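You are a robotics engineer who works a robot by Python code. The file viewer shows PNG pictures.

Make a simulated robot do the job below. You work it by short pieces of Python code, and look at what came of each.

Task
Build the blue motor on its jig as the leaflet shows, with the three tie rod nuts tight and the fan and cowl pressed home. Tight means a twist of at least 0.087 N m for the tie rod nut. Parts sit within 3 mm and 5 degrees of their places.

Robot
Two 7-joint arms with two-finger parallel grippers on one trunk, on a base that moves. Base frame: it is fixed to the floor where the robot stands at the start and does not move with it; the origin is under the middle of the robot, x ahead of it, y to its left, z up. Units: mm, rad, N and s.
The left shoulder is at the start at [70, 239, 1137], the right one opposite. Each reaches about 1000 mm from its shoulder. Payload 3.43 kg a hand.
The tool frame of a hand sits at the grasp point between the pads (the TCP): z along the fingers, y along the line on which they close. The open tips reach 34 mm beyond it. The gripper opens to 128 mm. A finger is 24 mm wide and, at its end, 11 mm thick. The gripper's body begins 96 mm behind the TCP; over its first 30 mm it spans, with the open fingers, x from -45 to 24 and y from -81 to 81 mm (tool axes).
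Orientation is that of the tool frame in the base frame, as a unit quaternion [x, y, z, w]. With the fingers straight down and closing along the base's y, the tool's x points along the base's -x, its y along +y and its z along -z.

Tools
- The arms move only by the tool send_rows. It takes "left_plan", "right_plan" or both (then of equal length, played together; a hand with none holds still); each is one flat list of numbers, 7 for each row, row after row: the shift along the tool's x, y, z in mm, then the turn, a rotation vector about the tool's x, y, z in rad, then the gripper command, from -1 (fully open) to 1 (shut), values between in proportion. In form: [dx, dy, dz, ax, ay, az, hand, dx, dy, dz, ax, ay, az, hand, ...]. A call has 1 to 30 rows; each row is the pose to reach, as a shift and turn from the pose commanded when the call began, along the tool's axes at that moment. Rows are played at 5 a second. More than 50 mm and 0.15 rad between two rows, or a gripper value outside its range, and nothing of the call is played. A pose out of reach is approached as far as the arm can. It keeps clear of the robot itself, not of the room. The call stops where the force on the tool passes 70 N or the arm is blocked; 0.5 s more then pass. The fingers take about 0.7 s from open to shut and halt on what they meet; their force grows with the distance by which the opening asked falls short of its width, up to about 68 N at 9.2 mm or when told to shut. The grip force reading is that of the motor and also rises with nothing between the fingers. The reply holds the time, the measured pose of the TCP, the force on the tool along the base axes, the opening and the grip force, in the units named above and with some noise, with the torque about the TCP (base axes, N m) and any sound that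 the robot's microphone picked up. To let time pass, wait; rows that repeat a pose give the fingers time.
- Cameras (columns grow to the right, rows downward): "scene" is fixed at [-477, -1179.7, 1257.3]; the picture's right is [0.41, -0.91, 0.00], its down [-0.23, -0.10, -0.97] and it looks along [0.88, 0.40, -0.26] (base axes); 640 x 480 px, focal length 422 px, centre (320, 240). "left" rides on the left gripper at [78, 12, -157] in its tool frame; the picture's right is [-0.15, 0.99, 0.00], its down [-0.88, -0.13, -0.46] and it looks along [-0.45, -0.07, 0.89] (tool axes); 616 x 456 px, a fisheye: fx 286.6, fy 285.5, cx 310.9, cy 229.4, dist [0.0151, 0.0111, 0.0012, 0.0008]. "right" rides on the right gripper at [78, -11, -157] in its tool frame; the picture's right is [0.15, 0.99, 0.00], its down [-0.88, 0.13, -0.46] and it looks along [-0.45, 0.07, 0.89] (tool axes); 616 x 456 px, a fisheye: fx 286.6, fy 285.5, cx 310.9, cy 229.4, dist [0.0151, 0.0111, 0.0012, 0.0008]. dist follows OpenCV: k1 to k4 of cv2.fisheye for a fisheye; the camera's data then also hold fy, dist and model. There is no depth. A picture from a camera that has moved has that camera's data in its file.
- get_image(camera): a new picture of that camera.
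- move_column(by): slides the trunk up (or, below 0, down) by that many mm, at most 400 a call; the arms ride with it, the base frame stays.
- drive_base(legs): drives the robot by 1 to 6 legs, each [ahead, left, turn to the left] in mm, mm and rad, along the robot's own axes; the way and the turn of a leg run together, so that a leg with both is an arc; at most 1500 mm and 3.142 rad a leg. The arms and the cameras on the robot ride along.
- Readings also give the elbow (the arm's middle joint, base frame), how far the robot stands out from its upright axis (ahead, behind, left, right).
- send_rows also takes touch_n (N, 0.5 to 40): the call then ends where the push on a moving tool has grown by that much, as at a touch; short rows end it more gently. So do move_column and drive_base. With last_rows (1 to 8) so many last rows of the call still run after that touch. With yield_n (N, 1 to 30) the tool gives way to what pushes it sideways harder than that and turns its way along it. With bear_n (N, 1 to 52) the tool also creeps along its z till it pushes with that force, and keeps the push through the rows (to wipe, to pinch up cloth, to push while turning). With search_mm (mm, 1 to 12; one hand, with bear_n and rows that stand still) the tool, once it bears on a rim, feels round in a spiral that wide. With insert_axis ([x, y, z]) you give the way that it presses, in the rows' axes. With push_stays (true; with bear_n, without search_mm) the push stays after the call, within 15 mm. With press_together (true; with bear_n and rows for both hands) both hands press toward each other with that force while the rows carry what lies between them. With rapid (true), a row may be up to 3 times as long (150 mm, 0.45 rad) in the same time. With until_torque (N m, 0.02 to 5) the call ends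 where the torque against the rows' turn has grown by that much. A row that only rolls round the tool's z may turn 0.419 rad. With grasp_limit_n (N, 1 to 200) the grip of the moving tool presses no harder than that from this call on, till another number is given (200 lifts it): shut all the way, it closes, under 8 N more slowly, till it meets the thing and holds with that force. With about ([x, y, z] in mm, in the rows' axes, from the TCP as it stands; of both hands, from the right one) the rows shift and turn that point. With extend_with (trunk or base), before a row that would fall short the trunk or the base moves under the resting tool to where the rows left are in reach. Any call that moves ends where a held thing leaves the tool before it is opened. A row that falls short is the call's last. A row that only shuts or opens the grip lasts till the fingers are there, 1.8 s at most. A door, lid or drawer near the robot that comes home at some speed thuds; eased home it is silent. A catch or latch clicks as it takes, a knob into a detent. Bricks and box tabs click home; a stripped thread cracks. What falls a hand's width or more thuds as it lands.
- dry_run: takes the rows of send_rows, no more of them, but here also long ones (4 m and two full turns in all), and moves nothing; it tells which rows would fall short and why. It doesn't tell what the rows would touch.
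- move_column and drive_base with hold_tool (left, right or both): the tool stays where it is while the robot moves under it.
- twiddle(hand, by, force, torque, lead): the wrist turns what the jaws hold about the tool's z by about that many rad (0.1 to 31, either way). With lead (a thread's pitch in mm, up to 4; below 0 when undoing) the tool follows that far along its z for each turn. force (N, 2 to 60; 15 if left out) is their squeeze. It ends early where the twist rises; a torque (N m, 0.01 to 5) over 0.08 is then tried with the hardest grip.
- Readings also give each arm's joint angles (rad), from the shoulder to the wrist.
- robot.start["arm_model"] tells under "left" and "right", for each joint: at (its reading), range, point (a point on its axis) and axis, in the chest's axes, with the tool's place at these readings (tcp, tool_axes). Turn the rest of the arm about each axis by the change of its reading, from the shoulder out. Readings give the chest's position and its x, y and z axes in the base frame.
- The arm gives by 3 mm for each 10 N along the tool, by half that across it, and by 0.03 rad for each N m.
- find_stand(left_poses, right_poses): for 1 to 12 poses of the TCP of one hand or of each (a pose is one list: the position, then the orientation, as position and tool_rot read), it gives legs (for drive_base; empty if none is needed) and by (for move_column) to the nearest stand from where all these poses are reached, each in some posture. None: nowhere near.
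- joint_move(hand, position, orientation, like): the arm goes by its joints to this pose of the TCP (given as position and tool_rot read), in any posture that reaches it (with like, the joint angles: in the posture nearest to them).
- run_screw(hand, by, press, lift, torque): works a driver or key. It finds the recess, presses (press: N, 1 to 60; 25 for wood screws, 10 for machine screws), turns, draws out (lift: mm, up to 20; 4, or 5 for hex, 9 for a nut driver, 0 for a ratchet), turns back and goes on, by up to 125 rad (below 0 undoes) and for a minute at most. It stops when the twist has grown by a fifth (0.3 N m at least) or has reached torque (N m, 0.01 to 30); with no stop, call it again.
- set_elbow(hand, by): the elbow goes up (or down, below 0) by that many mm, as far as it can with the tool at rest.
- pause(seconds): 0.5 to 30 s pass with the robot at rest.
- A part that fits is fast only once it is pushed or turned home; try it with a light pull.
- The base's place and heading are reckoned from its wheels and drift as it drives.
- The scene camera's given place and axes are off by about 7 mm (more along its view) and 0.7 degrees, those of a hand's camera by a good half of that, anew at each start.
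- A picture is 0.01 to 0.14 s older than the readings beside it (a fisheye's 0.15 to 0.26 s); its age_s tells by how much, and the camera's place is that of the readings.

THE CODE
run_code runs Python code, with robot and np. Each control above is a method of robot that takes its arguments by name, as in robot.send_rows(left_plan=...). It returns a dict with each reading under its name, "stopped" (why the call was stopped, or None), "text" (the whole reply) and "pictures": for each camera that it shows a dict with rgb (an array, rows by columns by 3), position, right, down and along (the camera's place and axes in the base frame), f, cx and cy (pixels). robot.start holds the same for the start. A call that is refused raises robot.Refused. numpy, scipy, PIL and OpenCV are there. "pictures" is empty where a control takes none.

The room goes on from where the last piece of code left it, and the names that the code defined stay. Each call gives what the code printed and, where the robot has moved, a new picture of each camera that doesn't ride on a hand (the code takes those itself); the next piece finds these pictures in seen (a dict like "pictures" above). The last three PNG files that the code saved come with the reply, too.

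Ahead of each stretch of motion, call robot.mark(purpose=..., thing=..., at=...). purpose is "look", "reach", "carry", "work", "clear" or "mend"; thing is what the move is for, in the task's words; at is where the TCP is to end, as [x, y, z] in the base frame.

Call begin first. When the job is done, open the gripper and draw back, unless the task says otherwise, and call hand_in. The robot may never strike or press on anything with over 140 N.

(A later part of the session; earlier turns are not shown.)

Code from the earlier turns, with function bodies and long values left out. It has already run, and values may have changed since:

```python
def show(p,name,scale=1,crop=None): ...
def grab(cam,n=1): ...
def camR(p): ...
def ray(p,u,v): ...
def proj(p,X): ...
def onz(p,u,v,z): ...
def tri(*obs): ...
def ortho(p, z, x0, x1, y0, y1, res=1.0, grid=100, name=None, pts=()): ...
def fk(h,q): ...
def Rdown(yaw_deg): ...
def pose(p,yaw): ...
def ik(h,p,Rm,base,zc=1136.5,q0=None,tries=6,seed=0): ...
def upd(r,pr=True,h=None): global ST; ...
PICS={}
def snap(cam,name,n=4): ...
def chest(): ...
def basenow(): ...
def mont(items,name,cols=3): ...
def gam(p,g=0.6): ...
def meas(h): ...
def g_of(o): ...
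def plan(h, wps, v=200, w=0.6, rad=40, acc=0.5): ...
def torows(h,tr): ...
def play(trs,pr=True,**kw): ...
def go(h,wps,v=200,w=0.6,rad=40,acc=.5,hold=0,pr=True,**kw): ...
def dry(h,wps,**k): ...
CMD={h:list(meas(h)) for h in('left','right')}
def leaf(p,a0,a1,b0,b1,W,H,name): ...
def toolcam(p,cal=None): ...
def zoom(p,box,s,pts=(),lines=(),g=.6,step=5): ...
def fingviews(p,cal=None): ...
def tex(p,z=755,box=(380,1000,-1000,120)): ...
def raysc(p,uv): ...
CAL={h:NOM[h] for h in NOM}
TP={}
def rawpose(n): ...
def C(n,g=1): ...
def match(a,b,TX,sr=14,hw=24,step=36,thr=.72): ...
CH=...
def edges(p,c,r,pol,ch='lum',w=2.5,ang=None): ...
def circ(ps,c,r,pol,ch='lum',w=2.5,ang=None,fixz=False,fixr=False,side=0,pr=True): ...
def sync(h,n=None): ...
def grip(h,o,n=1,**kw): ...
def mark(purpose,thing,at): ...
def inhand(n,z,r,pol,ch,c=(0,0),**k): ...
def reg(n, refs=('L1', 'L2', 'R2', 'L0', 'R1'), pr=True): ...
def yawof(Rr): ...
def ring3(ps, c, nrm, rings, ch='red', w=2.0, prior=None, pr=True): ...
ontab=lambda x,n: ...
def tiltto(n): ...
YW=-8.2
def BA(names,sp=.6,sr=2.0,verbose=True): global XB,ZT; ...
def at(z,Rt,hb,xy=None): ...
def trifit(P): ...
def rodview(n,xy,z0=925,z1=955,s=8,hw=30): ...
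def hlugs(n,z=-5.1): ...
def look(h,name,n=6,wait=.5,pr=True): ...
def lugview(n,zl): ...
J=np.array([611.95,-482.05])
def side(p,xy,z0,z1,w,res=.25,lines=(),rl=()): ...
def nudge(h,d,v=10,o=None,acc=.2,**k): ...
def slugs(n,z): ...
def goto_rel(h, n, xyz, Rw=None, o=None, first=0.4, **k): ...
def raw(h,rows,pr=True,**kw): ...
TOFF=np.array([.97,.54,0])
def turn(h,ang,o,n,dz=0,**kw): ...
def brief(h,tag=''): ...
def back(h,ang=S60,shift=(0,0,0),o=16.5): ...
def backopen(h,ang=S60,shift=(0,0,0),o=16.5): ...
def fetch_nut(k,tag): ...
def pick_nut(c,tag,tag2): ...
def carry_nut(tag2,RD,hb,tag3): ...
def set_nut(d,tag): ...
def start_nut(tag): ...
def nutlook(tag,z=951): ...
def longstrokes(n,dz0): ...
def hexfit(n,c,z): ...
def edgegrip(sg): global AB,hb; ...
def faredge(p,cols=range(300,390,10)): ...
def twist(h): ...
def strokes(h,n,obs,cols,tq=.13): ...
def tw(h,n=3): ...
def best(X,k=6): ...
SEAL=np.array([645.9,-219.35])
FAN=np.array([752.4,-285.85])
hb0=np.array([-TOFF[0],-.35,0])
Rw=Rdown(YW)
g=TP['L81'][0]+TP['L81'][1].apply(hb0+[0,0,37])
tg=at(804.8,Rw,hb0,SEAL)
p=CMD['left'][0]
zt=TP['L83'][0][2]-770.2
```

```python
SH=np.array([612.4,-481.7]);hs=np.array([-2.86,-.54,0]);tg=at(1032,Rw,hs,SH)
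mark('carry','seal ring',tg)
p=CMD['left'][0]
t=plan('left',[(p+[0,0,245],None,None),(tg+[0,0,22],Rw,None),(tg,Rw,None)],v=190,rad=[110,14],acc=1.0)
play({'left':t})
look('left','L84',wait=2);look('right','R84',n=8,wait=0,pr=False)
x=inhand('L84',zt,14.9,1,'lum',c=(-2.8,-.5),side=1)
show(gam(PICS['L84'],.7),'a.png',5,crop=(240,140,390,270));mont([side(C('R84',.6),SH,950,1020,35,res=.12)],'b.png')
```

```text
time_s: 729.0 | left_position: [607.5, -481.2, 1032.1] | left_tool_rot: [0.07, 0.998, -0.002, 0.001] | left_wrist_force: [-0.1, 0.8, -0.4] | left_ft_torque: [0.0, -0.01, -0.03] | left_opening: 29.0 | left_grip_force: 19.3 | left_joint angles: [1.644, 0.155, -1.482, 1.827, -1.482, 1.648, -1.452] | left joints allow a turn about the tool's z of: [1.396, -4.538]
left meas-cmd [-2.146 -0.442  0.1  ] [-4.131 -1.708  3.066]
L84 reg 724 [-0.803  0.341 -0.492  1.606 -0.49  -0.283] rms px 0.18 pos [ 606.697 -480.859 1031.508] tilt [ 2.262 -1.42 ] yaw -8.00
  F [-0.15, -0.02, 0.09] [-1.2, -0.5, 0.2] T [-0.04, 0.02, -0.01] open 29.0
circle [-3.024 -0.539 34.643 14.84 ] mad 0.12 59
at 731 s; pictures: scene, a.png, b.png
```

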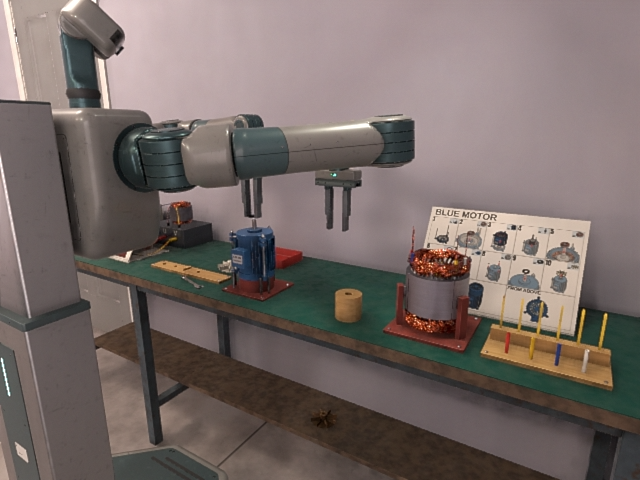

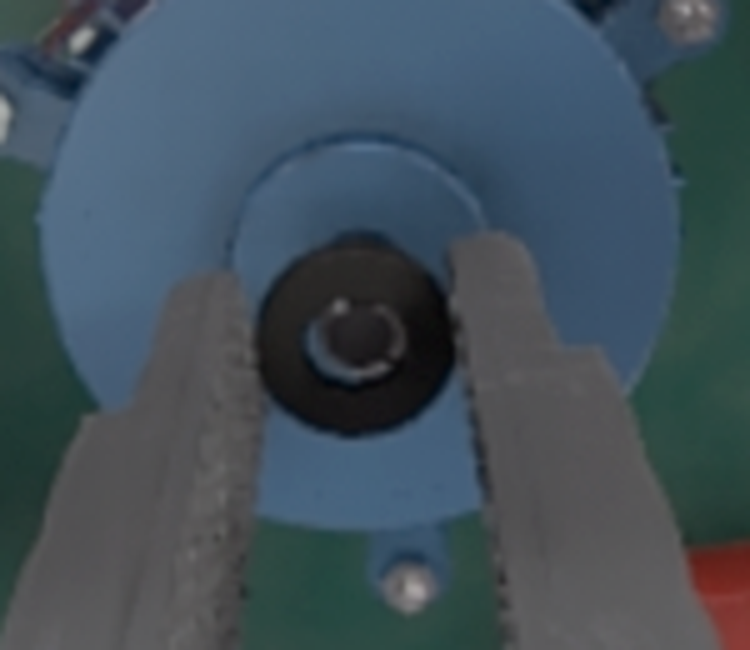

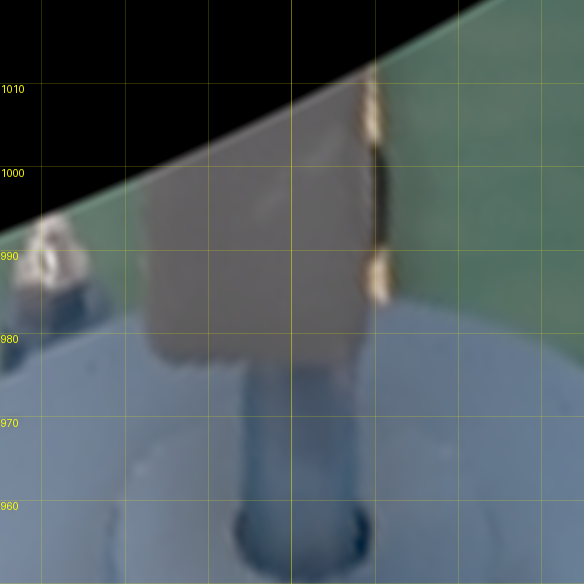

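```python
for n in ['L79','L80','L78','L77','L76','R80','R79']:
    print(n,end=' ');circ([n],[*SH,984.5],7,-1,'red',fixz=True,side=1,w=2)
    print('  boss',end=' ');circ([n],[*J,946.5],58,-1,'blue' if 'blue' in CH else 'lum',fixz=True,side=1,w=2.5)
circ(['L79','L80','L78','L77','L76','R80'],[*SH,984.5],7,-1,'red',side=1,w=2)
g=TP['L84'][0]+TP['L84'][1].apply([-3.0,-.54,39.7]);print('seal bottom',g)
mont([(C(n,.7),[*SH,984.5],14,[(*SH,7)]) for n in ['L79','L80','L78','L77','L84','R80']],'a.png')
```

```text
L79 circle [ 612.862 -481.89   984.5      7.011] mad 0.08 59
  boss circle [ 613.059 -482.049  946.5     57.697] mad 0.18 92
L80 circle [ 613.352 -481.678  984.5      6.907] mad 0.07 59
  boss circle [ 613.391 -482.056  946.5     57.758] mad 0.18 92
L78 circle [ 613.913 -481.555  984.5      6.843] mad 0.59 56
  boss circle [ 612.138 -483.087  946.5     58.342] mad 0.70 51
L77 circle [ 611.973 -479.27   984.5      6.936] mad 0.08 59
  boss circle [ 612.232 -479.532  946.5     57.878] mad 0.18 92
L76 circle [ 611.999 -481.846  984.5      6.908] mad 0.13 59
  boss circle [ 612.466 -482.119  946.5     57.896] mad 0.20 91
R80 circle [ 612.4 -481.7  984.5    7. ] mad 0.00 2
  boss circle [ 613.544 -480.96   946.5     57.601] mad 0.18 57
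R79 circle [ 612.4 -481.7  984.5    7. ] mad 0.00 2
  boss circle [ 613.675 -480.658  946.5     57.266] mad 0.27 57
circle [ 612.772 -481.813  984.213    7.125] mad 0.36 272
seal bottom [ 609.682 -481.867  991.816]
at 731 s; pictures: a.png
```

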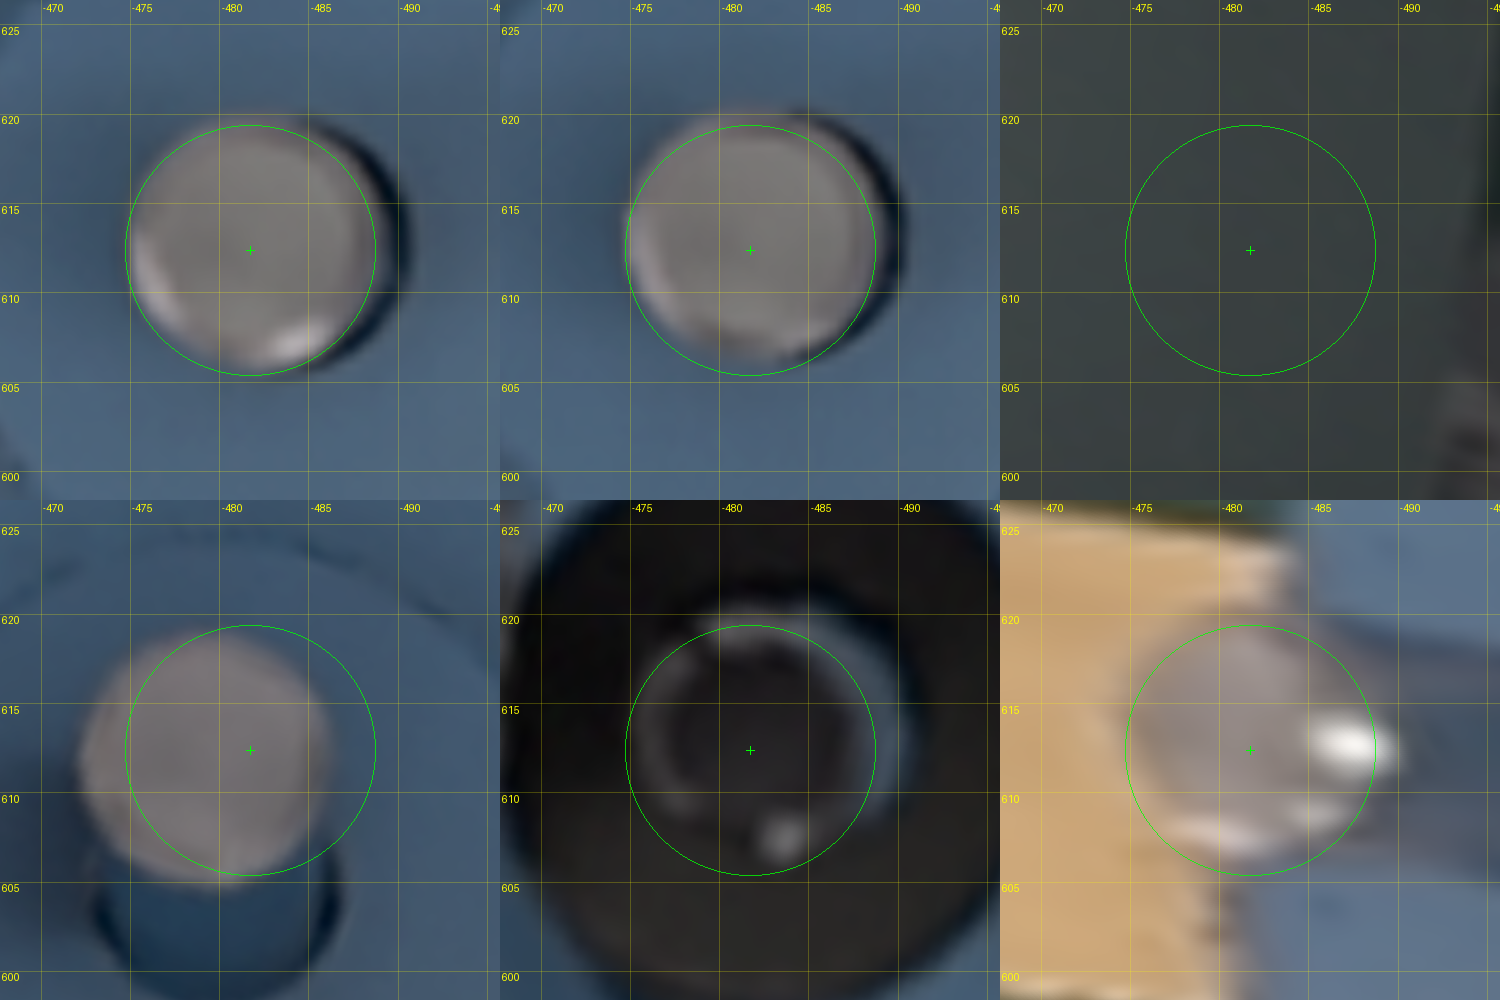

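```python
SH=np.array([613.0,-481.85]);hs=np.array([-3.0,-.54,0])
mark('carry','seal ring',at(995.5,Rw,hs,SH))
p=CMD['left'][0]
r=go('left',[(p+[3.0,0,-2.5],None,None),(p+[3.0,0,-38],None,None)],v=14,rad=1.5,acc=.3,touch_n=6)
look('left','L85',wait=.5);look('right','R85',n=8,wait=0,pr=False)
x=inhand('L85',zt,14.9,1,'lum',c=(-2.8,-.5),side=1)
show(gam(PICS['L85'],.7),'a.png',5,crop=(240,140,390,270));mont([side(C('R85',.6),SH,935,1020,35,res=.12)],'b.png')
```

```text
time_s: 733.1 | left_position: [612.2, -482.2, 1021.4] | left_tool_rot: [0.07, 0.998, -0.001, 0.001] | left_wrist_force: [-0.2, 0.4, 1.1] | left_ft_torque: [0.0, -0.05, -0.01] | left_opening: 29.0 | left_grip_force: 19.9 | left_joint angles: [1.63, 0.154, -1.492, 1.819, -1.499, 1.639, -1.463] | left joints allow a turn about the tool's z of: [1.396, -4.538] | stopped in row 8 (left hand): the force on the tool changed by as much as was asked; the commanded pose now lies on the row's line, as far along as the tool got
left meas-cmd [-0.446 -1.442 27.4  ] [-2.137 -1.851  3.066]
STOPPED stopped in row 8 (left hand): the force on the tool changed by as much as was asked; the commanded pose now lies on the row's line, as far along as the tool got
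L85 reg 707 [-1.344 -0.012  0.334  0.192  1.165  0.488] rms px 0.18 pos [ 610.756 -482.212 1021.734] tilt [ 1.756 -0.846] yaw -7.99
  F [0.11, 0.64, 0.47] [-0.3, 1.1, -1.1] T [0.03, -0.01, -0.01] open 29.0
circle [-2.974 -0.544 34.643 14.873] mad 0.13 59
at 734 s; pictures: scene, a.png, b.png
```

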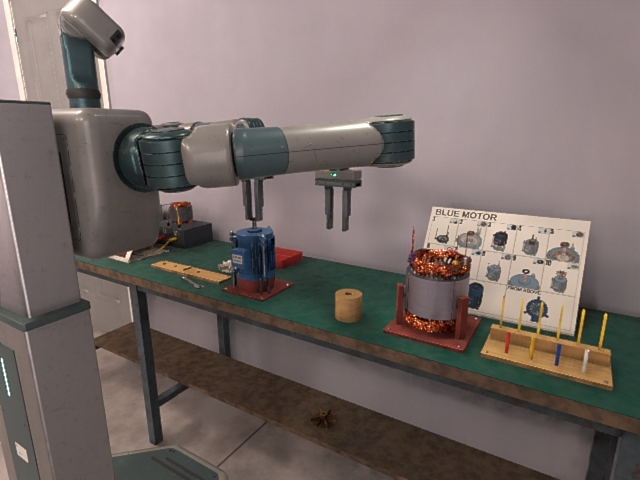

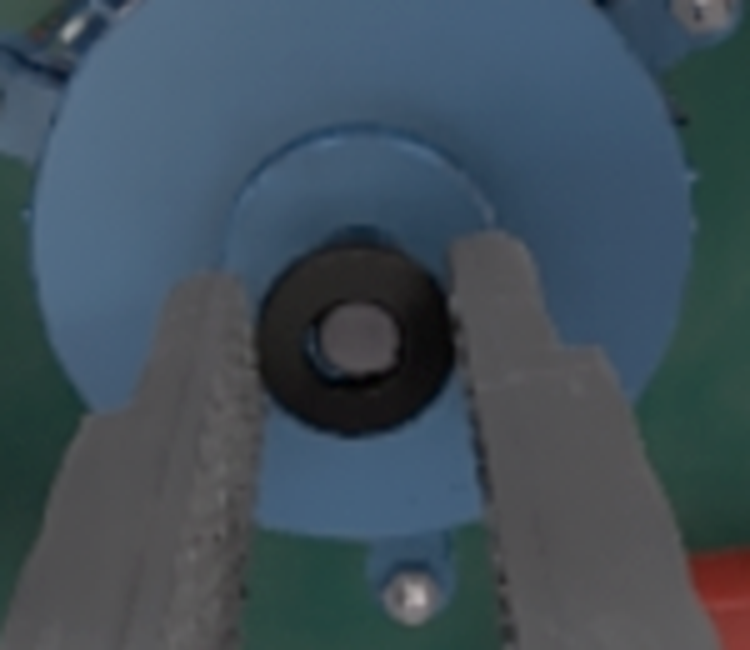

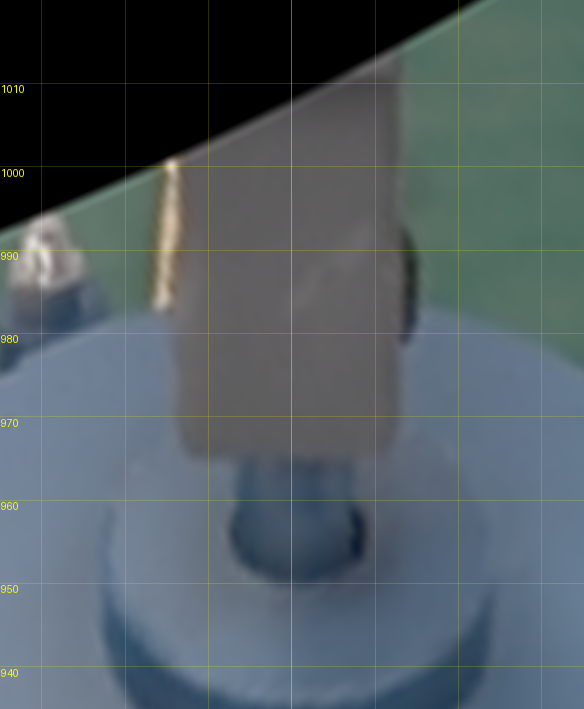

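```python
g=TP['L85'][0]+TP['L85'][1].apply([-3.0,-.54,39.7]);print('seal bottom',g)
p=CMD['left'][0]
r=go('left',[(p+[-.5,.6,-2],None,None),(p+[-.5,.6,-29],None,None)],v=14,rad=1,acc=.3,touch_n=7)
look('left','L86',wait=.5);look('right','R86',n=8,wait=0,pr=False)
x=inhand('L86',zt,14.9,1,'lum',c=(-2.8,-.5),side=1)
show(gam(PICS['L86'],.7),'a.png',5,crop=(240,140,390,270));mont([side(C('R86',.6),SH,935,1020,35,res=.12)],'b.png')
```

```text
seal bottom [ 613.722 -483.197  982.04 ]
time_s: 734.9 | left_position: [612.0, -482.0, 1021.3] | left_tool_rot: [0.07, 0.998, -0.001, 0.001] | left_wrist_force: [0.5, -0.6, -0.4] | left_ft_torque: [0.0, -0.01, -0.02] | left_opening: 29.0 | left_grip_force: 20.4 | left_joint angles: [1.63, 0.154, -1.492, 1.819, -1.501, 1.641, -1.461] | left joints allow a turn about the tool's z of: [1.396, -4.538] | stopped in row 4 (left hand): the force on the tool changed by as much as was asked; the commanded pose now lies on the row's line, as far along as the tool got
left meas-cmd [ 0.3 -0.4 28.9] [-2.137 -1.851  3.066]
STOPPED stopped in row 4 (left hand): the force on the tool changed by as much as was asked; the commanded pose now lies on the row's line, as far along as the tool got
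L86 reg 711 [-1.403  0.054  0.235  1.079  0.525  0.409] rms px 0.18 pos [ 610.397 -481.846 1021.635] tilt [ 2.659 -1.097] yaw -8.00
  F [0.77, 0.6, 0.16] [1.3, 0.6, 0.0] T [0.03, -0.05, 0.01] open 29.0
circle [-3.01  -0.531 34.643 14.848] mad 0.10 59
at 735 s; pictures: scene, a.png, b.png
```

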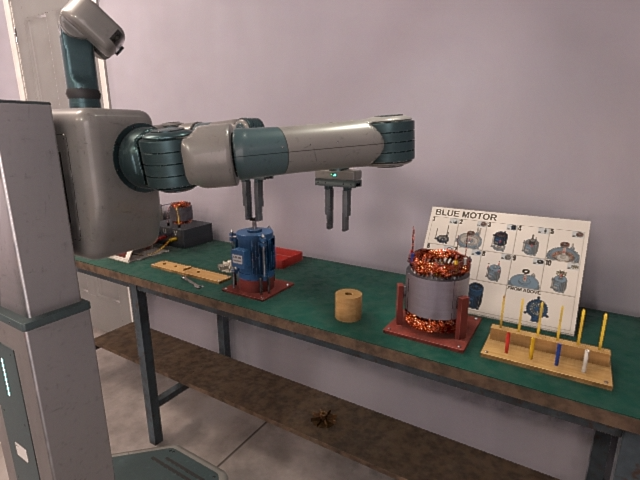

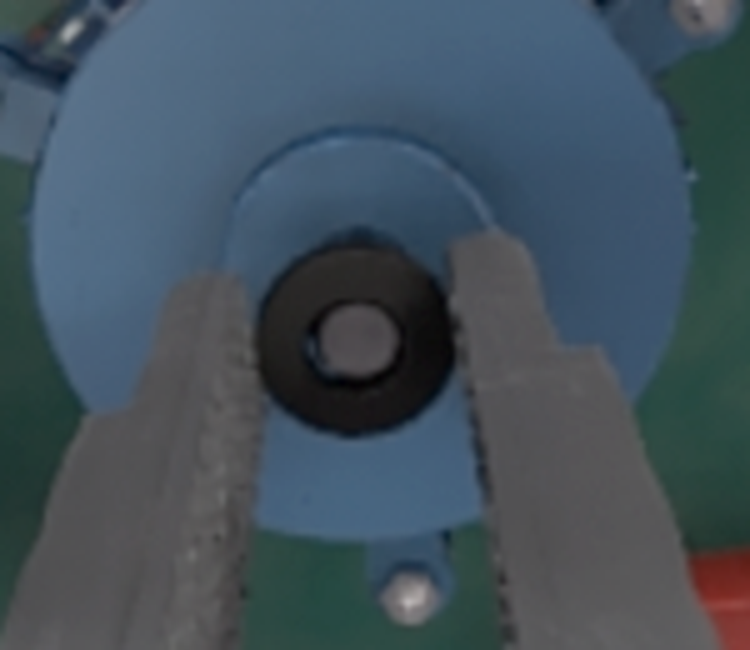

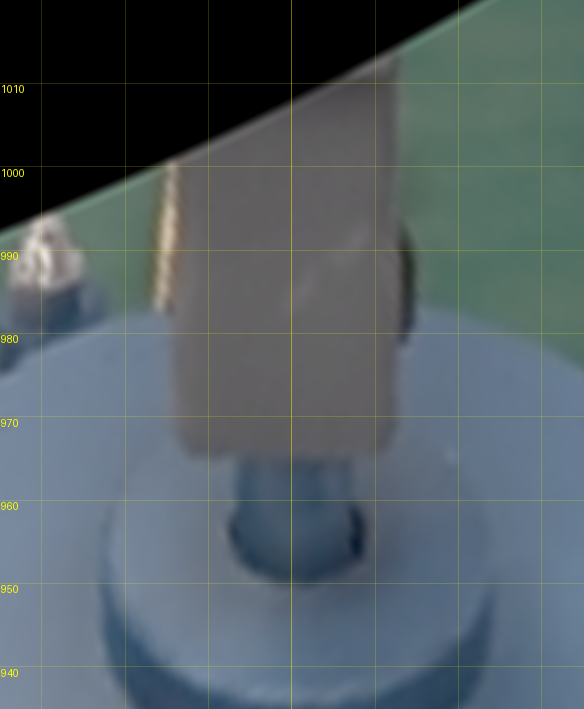

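```python
for n in ['L85','L86']:
    g=TP[n][0]+TP[n][1].apply([-3.0,-.54,34.64]);print('seal top',g)
    circ([n],g,7.5,-1,'lum',fixz=True,w=1.5)
    circ([n],[*SH,985],5.7,-1,'lum',fixz=True,w=1.5,side=1)
    circ([n],[*J,946.5],58,-1,'blue',fixz=True,side=1,w=2.5)
    circ([n],[*J,955.6],23,1,'blue',fixz=True,side=-1,w=2)
g=TP['L86'][0]+TP['L86'][1].apply([-3.0,-.54,34.64])
mont([(C('L86',.45),[*SH,985],18,[(*SH,5.7),(*SH,7)]),(C('L86',.45),g,18,[(*g[:2],7.3),(*g[:2],14.9)]),(C('L86',.45),g-[0,0,5],18,[(*g[:2],7.3),(*g[:2],14.9)])],'a.png')
```

```text
seal top [ 613.713 -483.193  987.1  ]
circle [ 612.559 -482.178  987.1      5.627] mad 0.12 92
circle [ 613.107 -482.114  985.       5.758] mad 0.11 59
circle [ 612.927 -482.     946.5     57.952] mad 0.25 37
circle [ 615.782 -479.87   955.6     24.29 ] mad 0.40 43
seal top [ 613.384 -482.836  987.003]
circle [ 612.342 -481.943  987.003    5.612] mad 0.09 92
circle [ 613.308 -482.194  985.       5.525] mad 0.09 59
circle [ 612.9   -481.866  946.5     57.888] mad 0.23 37
circle [ 618.556 -485.752  955.6     27.285] mad 0.43 46
at 735 s; pictures: a.png
```

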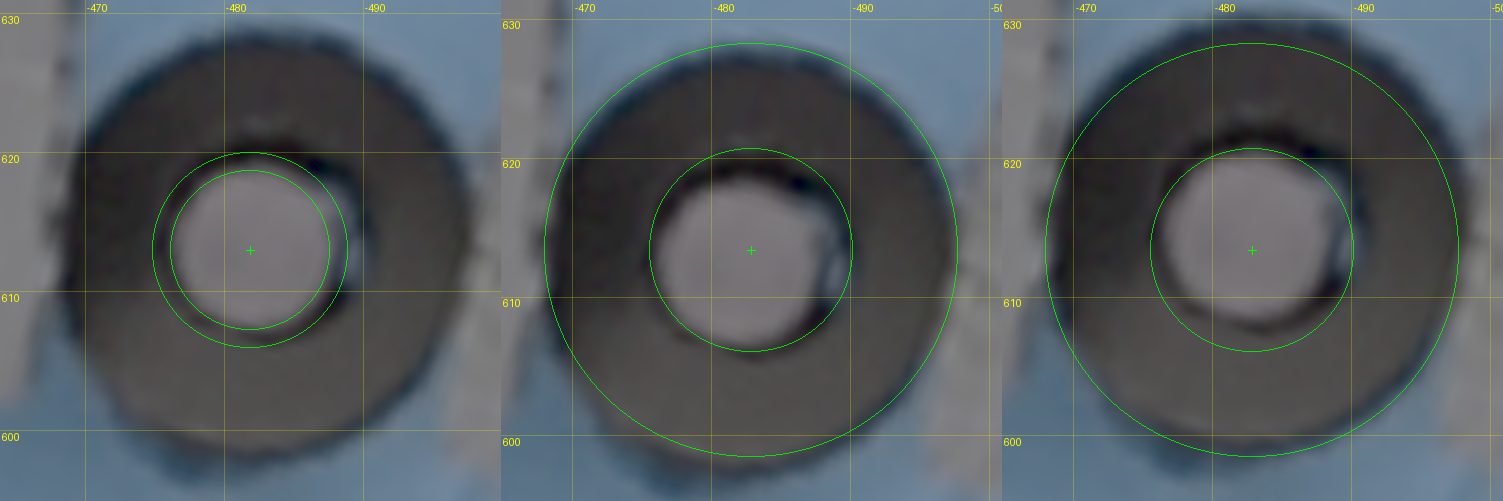

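```python
p=CMD['left'][0]
r=go('left',[(p+[-.1,.9,-.2],None,None),(p+[-.1,.9,-29],None,None)],v=12,rad=0,acc=.8,touch_n=8)
look('left','L87',wait=.5);look('right','R87',n=8,wait=0,pr=False)
x=inhand('L87',zt,14.9,1,'lum',c=(-2.8,-.5),side=1)
g=TP['L87'][0]+TP['L87'][1].apply([-3.0,-.54,39.7]);print('seal bottom',g)
show(gam(PICS['L87'],.7),'a.png',5,crop=(240,140,390,270));mont([side(C('R87',.6),SH,935,1020,35,res=.12)],'b.png')
```

```text
time_s: 737.0 | left_position: [609.5, -481.1, 1020.7] | left_tool_rot: [0.07, 0.998, -0.002, 0.001] | left_wrist_force: [-0.5, 0.0, -0.5] | left_ft_torque: [-0.01, 0.01, 0.03] | left_opening: 29.0 | left_grip_force: 19.6 | left_joint angles: [1.628, 0.159, -1.492, 1.824, -1.501, 1.639, -1.461] | left joints allow a turn about the tool's z of: [1.396, -4.538] | stopped in row 6 (left hand): the force on the tool changed by as much as was asked; the commanded pose now lies on the row's line, as far along as the tool got
left meas-cmd [-2.4  0.  28.4] [-4.131 -1.708  3.066]
STOPPED stopped in row 6 (left hand): the force on the tool changed by as much as was asked; the commanded pose now lies on the row's line, as far along as the tool got
L87 reg 703 [-1.483  0.72  -1.72   1.134  1.08   0.48 ] rms px 0.18 pos [ 610.117 -480.98  1021.48 ] tilt [ 1.451 -1.411] yaw -7.99
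  F [-0.16, 0.09, 0.0] [0.7, 0.5, -0.2] T [0.0, -0.04, 0.02] open 29.0
circle [-3.298 -0.533 34.643 14.851] mad 0.09 59
seal bottom [ 613.07  -481.988  981.786]
at 738 s; pictures: scene, a.png, b.png
```

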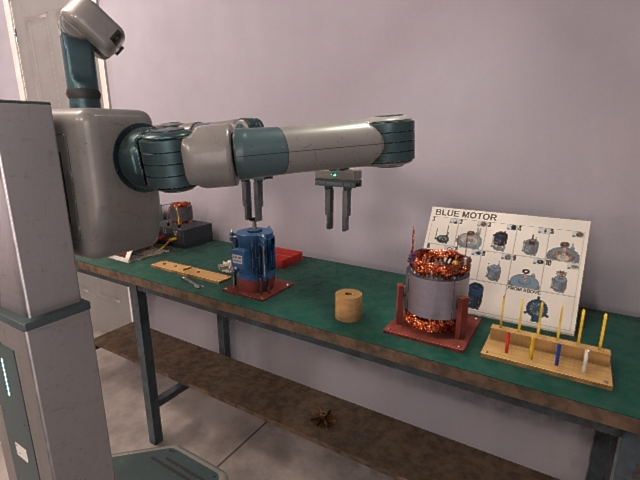

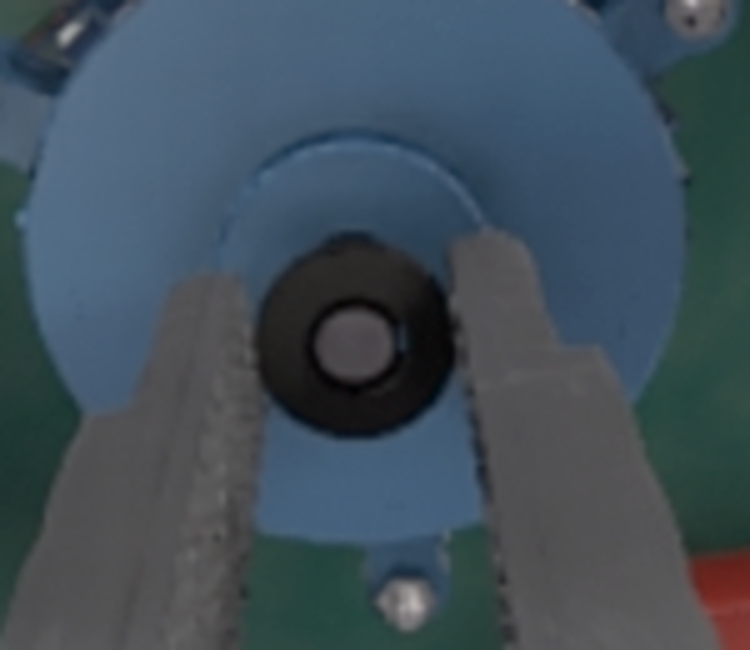

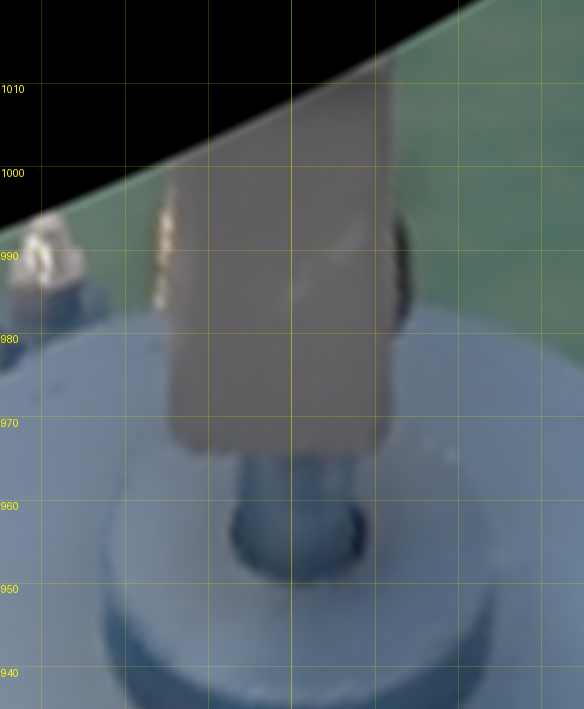

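```python
its=[]
for n in ['L85','L86','L87']:
    tc=toolcam(PICS[n],CAL);zs=TP[n][0][2]-985
    a=circ([tc],[-3,-.5,zs],5.7,-1,'lum',fixz=True,w=1.5,pr=False);b=circ([tc],[-3,-.5,34.64],14.9,1,'lum',fixz=True,side=1,pr=False);c=circ([tc],[-3,-.5,39.64],14.9,1,'lum',fixz=True,side=-1,pr=False)
    print(n,a,b,c,a[:2]-b[:2])
    its.append(zoom(PICS[n],(295,192,327,224),15,g=.4))
its.append(zoom(PICS['L84'],(295,192,327,224),15,g=.4))
mont(its,'a.png',cols=2)
circ(['L61','L72','L47'],[*SEAL,770.2],7.5,1,'lum',fixz=True,w=1.0)
```

```text
L85 [-2.456  0.272 36.734  5.594] [-2.976 -0.539 34.64  14.87 ] [-1.922 -0.3   39.64  14.469] [0.52 0.81]
L86 [-2.666  0.1   36.635  5.653] [-3.011 -0.534 34.64  14.845] [-1.471 -0.176 39.64  14.254] [0.346 0.634]
L87 [-3.282 -0.656 36.48   5.599] [-3.28  -0.527 34.64  14.855] [-2.313 -0.387 39.64  14.578] [-0.002 -0.129]
circle [ 645.268 -219.288  770.2      7.686] mad 0.14 272
at 738 s; pictures: a.png
```

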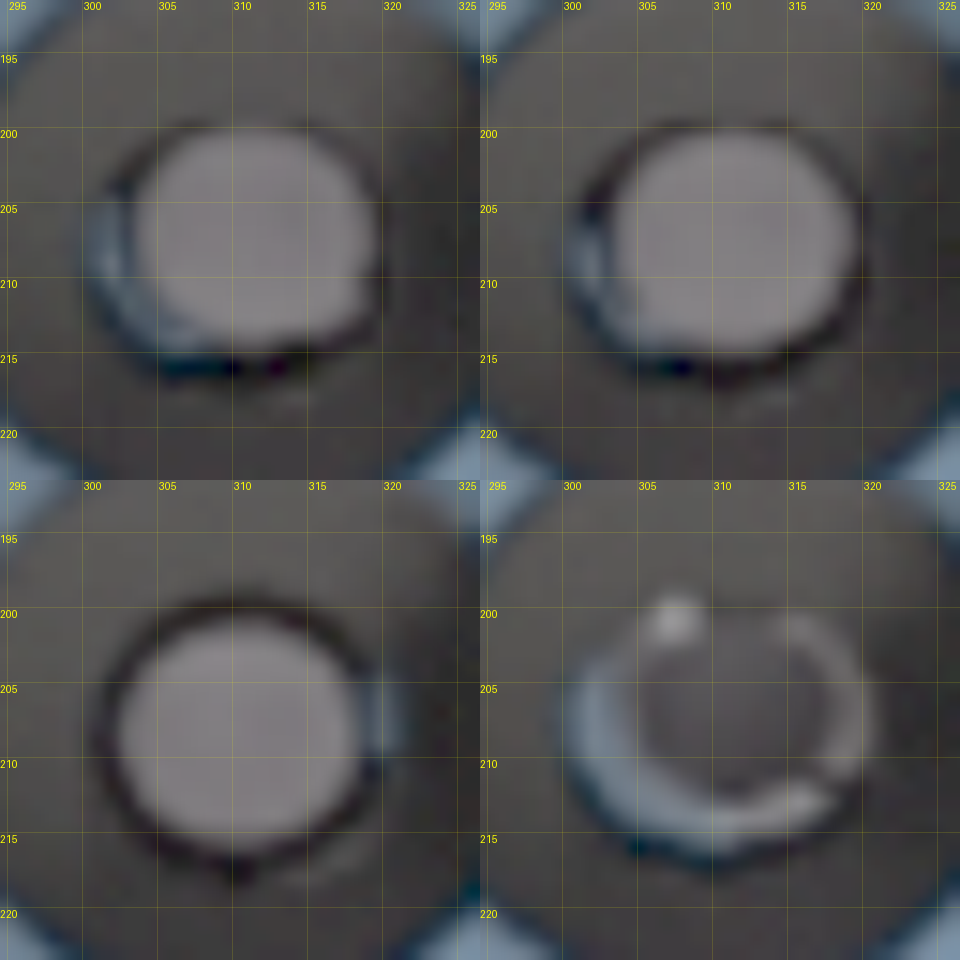

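```python
mark('work','seal ring',at(995.5,Rw,hs,SH))
r=raw('left',[[0,0,0,0,0,0,0]]*10,bear_n=11,search_mm=1.5,grasp_limit_n=28)
look('left','L88',wait=.5);look('right','R88',n=8,wait=0,pr=False)
x=inhand('L88',zt,14.9,1,'lum',c=(-3.2,-.5),side=1)
g=TP['L88'][0]+TP['L88'][1].apply([-3.0,-.54,39.7]);print('seal bottom',g)
show(gam(PICS['L88'],.7),'a.png',5,crop=(240,140,390,270));mont([side(C('R88',.6),SH,935,1020,35,res=.12)],'b.png')
```

```text
time_s: 744.2 | left_position: [611.4, -482.6, 995.5] | left_tool_rot: [0.071, 0.997, 0.0, 0.002] | left_wrist_force: [-0.2, 1.6, 0.0] | left_mean force: [1.12, 0.14, 5.97] | left_ft_torque: [-0.02, 0.0, -0.01] | left_opening: 29.0 | left_grip_force: 26.2 | left_joint angles: [1.59, 0.155, -1.52, 1.824, -1.546, 1.618, -1.463] | left joints allow a turn about the tool's z of: [1.396, -4.538] | the left tool went since the first touch: [1.0, -0.7, -26.6] | stopped in row 10 (left hand): it sank and bears again, or is held from two sides; the commanded pose is now the measured one
L88 reg 690 [-0.81   0.755 -0.945  0.75   1.454  2.012] rms px 0.18 pos [ 610.79  -481.945  994.555] tilt [4.648 1.895] yaw -8.02
  F [-0.73, 0.74, 0.14] [-0.4, 0.8, -0.2] T [0.04, 0.03, 0.02] open 29.0
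circle [-3.574 -0.42  34.643 14.833] mad 0.17 44
seal bottom [ 613.869 -482.823  954.868]
at 745 s; pictures: scene, a.png, b.png
```

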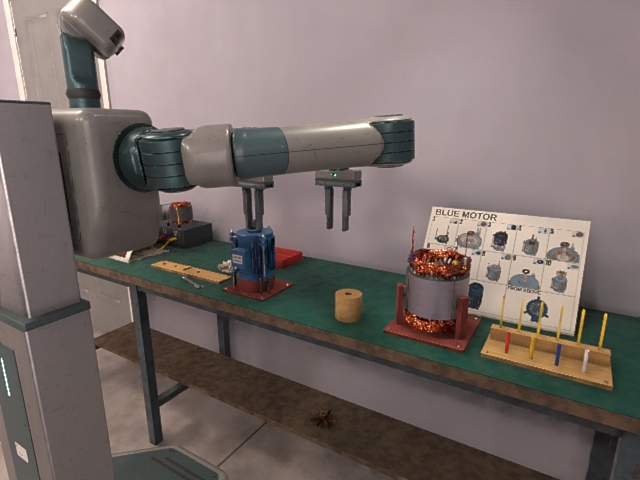

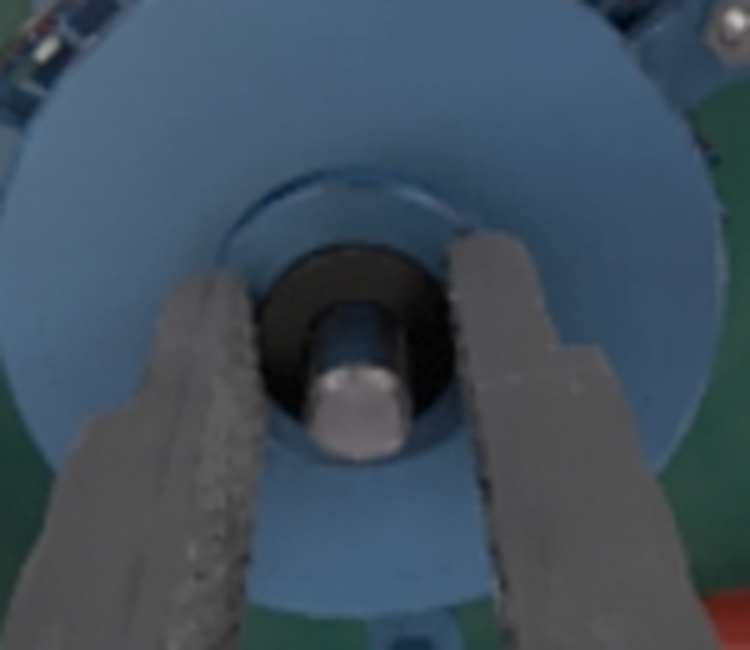

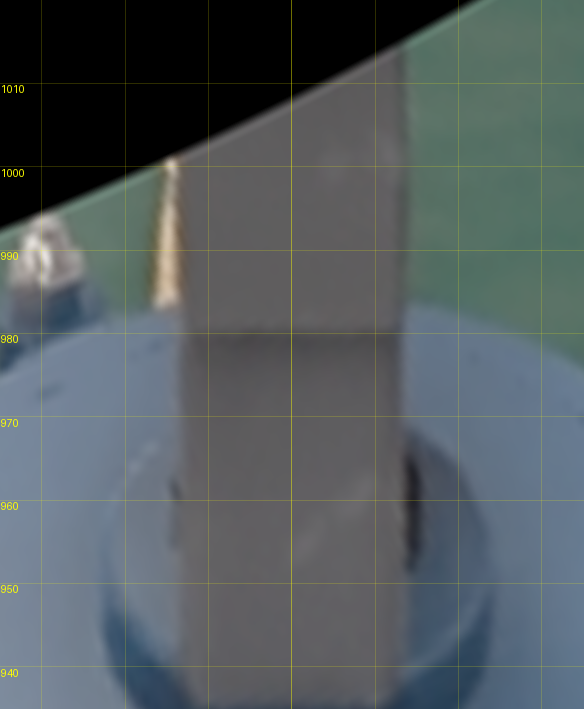

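```python
tg=at(828,Rw,hb0,FAN)
mark('clear','seal ring',CMD['left'][0]+[0,0,45])
grip('left',40,pr=False)
mark('reach','fan',tg)
p=CMD['left'][0]
go('left',[(p+[0,0,58],None,None),(np.r_[tg[:2]+[-15,-22],1020],Rw,38),(tg+[0,0,50],Rw,38),(tg,Rw,38)],v=200,rad=[24,110,25],acc=.7)
look('left','L89',wait=2);look('right','R89',n=8,wait=0,pr=False)
s=circ(['L89'],[*FAN,784],6.9,1,'lum',fixz=True,w=2)
g=TP['L89'][0]+TP['L89'][1].apply(hb0+[0,0,37]);print('grip pt',g, g[:2]-FAN)
circ(['R89'],[*SH,960.6],14.9,1,'blue',side=1,fixz=True)
mont([(C('L89',.7),[*FAN,784],30,[(*FAN,13),(*FAN,7)]),side(C('R89',.6),SH,935,1000,35,res=.13)],'b.png');show(gam(PICS['L89'],.7),'a.png',1.4)
```

```text
time_s: 748.8 | left_position: [751.0, -285.3, 827.6] | left_tool_rot: [0.071, 0.997, 0.001, 0.002] | left_wrist_force: [-0.1, -0.1, -0.4] | left_ft_torque: [-0.02, 0.0, -0.02] | left_opening: 39.9 | left_grip_force: 0.0 | left_joint angles: [1.347, 0.559, -1.616, 1.686, -1.787, 1.431, -1.986] | left joints allow a turn about the tool's z of: [1.047, -5.236]
left meas-cmd [-0.49   0.065 -0.4  ] [ 1.71  -4.135  0.93 ]
L89 reg 254 [-0.121  0.098 -0.159  1.346 -0.347  1.338] rms px 0.31 pos [ 750.979 -285.302  827.741] tilt [4.821 1.929] yaw -8.02
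  F [0.2, 0.05, 0.21] [-0.1, -0.7, -0.3] T [0.01, 0.0, 0.0] open 39.9
circle [ 752.783 -285.666  784.       6.946] mad 0.07 92
grip pt [ 752.069 -285.713  790.745] [-0.331  0.137]
circle [ 614.146 -478.734  960.6     14.289] mad 0.21 39
at 751 s; pictures: scene, b.png, a.png
```

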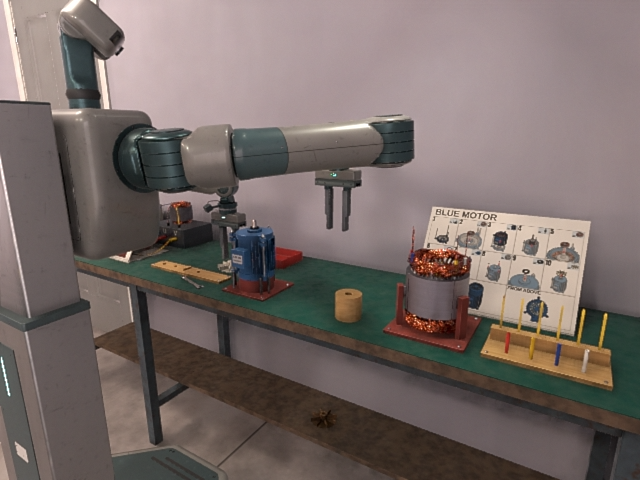

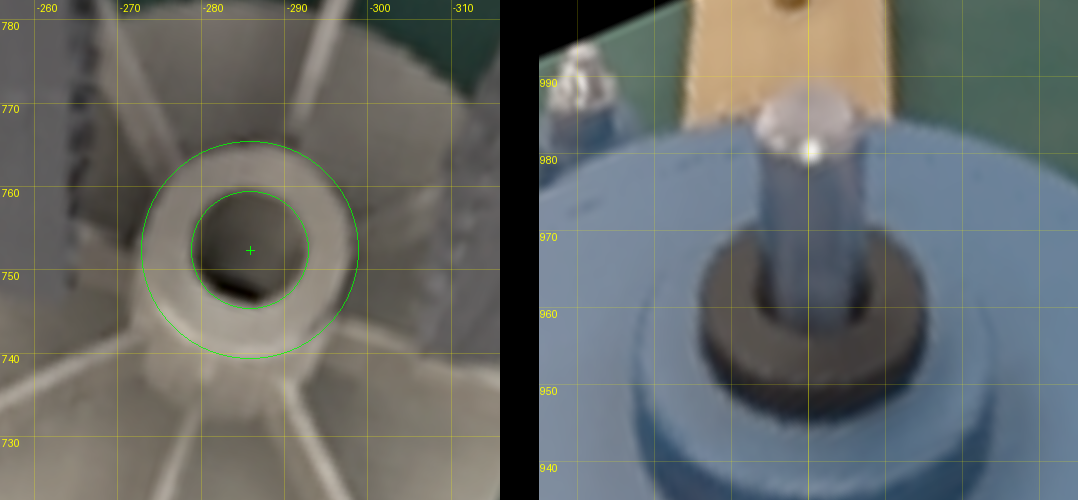

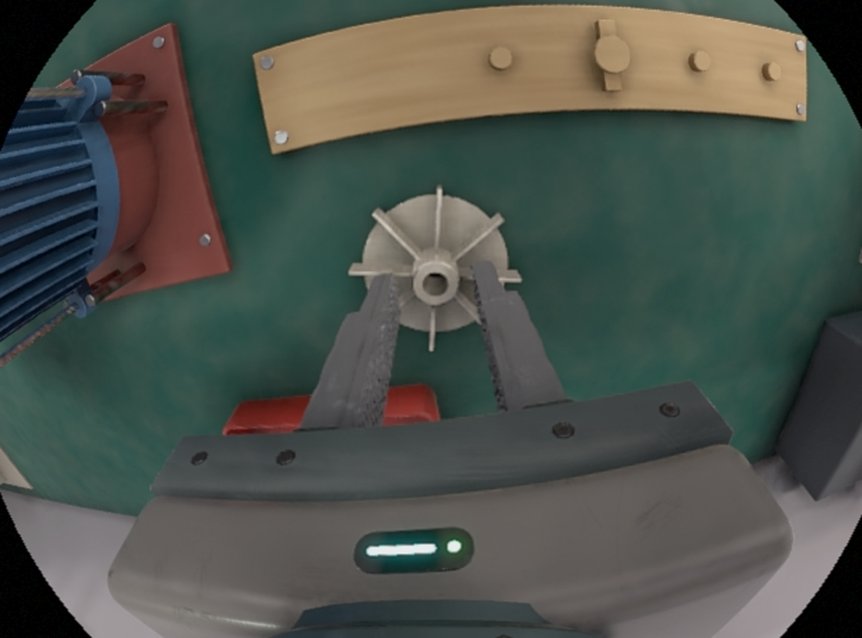

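```python
FAN=np.array([752.7,-285.7]);tg=at(811.6,Rw,hb0,FAN)
mark('reach','fan',tg)
goto_rel('left','L89',tg,v=20,acc=.3,pr=False,touch_n=4,hold=1);brief('left','down')
grip('left',0,pr=False,grasp_limit_n=40);brief('left','grip')
look('left','L90',wait=.5)
zf=TP['L90'][0][2]-784
x=inhand('L90',zf,6.9,1,'lum',c=(-1,0),w=2)
xd=inhand('L90',zf+27,44,-1,'red',c=(-1,0),w=2.5)
show(gam(PICS['L90'],.7),'a.png',4,crop=(230,120,400,290))
```

```text
down t 752.4 [753.1, -285.1, 810.6] yaw -8.1 F [0.5, 0.5, -0.9] T [0.02, -0.04, -0.03] o 39.9 0.0  
grip t 753.8 [753.3, -284.9, 810.7] yaw -8.1 F [-0.2, 0.0, 0.0] T [0.02, 0.01, 0.01] o 23.9 38.4  
L90 reg 221 [-0.675  0.074  0.336  0.574 -0.192  1.445] rms px 0.34 pos [ 752.825 -284.726  811.036] tilt [4.208 1.158] yaw -8.00
  F [0.09, 0.24, -0.22] [-0.2, -0.9, 1.0] T [-0.01, -0.04, 0.0] open 23.9
circle [-0.127 -0.378 27.036  6.958] mad 0.08 92
circle [ 0.089 -0.484 54.036 44.503] mad 0.18 67
at 754 s; pictures: scene, a.png
```

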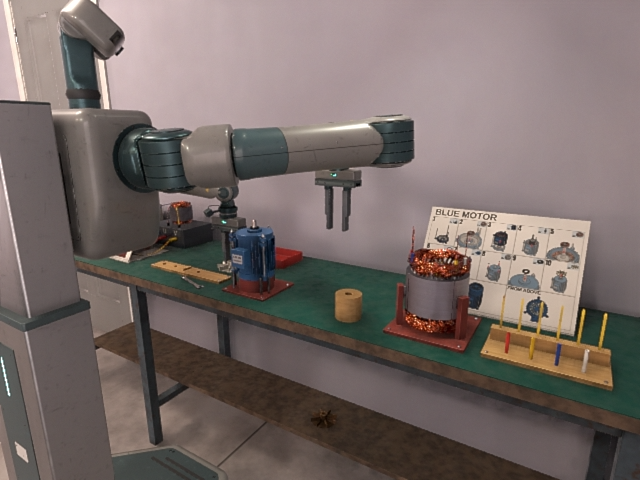

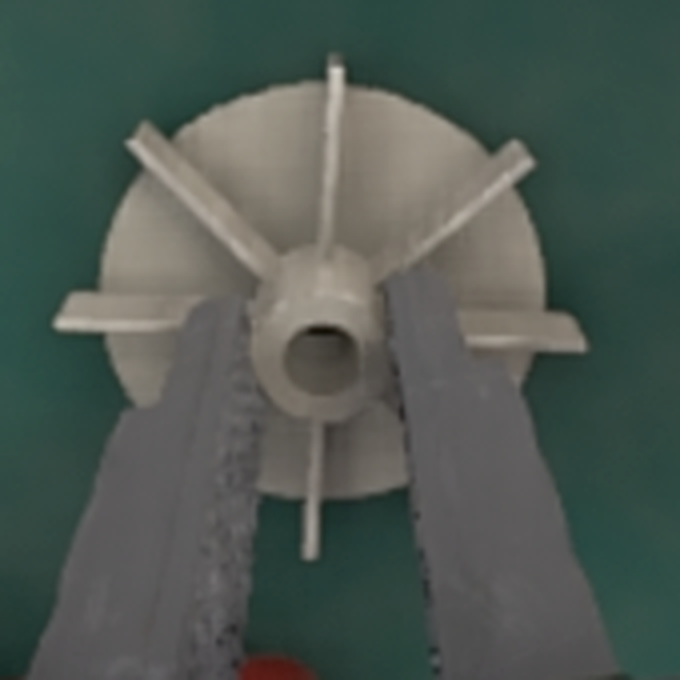

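```python
hf=np.array([0.05,-.45,0]);tg=at(1047,Rw,hf,SH)+[1.2,0,0]
mark('carry','fan',tg)
p=CMD['left'][0]
go('left',[(p+[0,0,265],None,None),(tg+[0,0,28],Rw,None),(tg,Rw,None)],v=190,rad=[100,18],acc=.9)
look('left','L91',wait=2);look('right','R91',n=8,wait=0,pr=False)
x=inhand('L91',zf,6.9,1,'lum',c=(0,-.4),w=2)
xd=inhand('L91',zf+27,44.4,-1,'red',c=(0,-.4),w=2.5)
g=TP['L91'][0]+TP['L91'][1].apply([xd[0],xd[1],56]);print('fan bottom',g)
circ(['L91'],[*J,946.5],58,-1,'blue',fixz=True,side=-1,w=2.5)
show(gam(PICS['L91'],.7),'a.png',4,crop=(210,90,420,290));show(gam(PICS['R91'],.7),'b.png',4,crop=(456,70,616,260))
```

```text
time_s: 758.9 | left_position: [614.9, -481.5, 1045.6] | left_tool_rot: [0.071, 0.997, 0.0, 0.002] | left_wrist_force: [-0.4, 0.0, -0.6] | left_ft_torque: [0.01, -0.02, 0.02] | left_opening: 23.9 | left_grip_force: 39.3 | left_joint angles: [1.663, 0.157, -1.468, 1.801, -1.461, 1.665, -1.478] | left joints allow a turn about the tool's z of: [1.396, -4.538]
left meas-cmd [ 0.586 -0.088 -1.4  ] [-0.286 -3.992  0.93 ]
L91 reg 739 [-0.364  1.336 -0.243  1.483  0.459  0.845] rms px 0.18 pos [ 614.536 -480.264 1045.357] tilt [3.775 1.726] yaw -8.06
  F [0.1, 0.13, -0.36] [-0.3, 0.9, 0.1] T [-0.01, 0.0, 0.01] open 23.9
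circle [-0.104 -0.397 27.036  6.939] mad 0.07 92
circle [ 0.097 -0.437 54.036 44.412] mad 0.18 66
fan bottom [ 614.59  -480.586  989.356]
circle [ 612.359 -481.808  946.5     57.594] mad 0.29 59
at 761 s; pictures: scene, a.png, b.png
```

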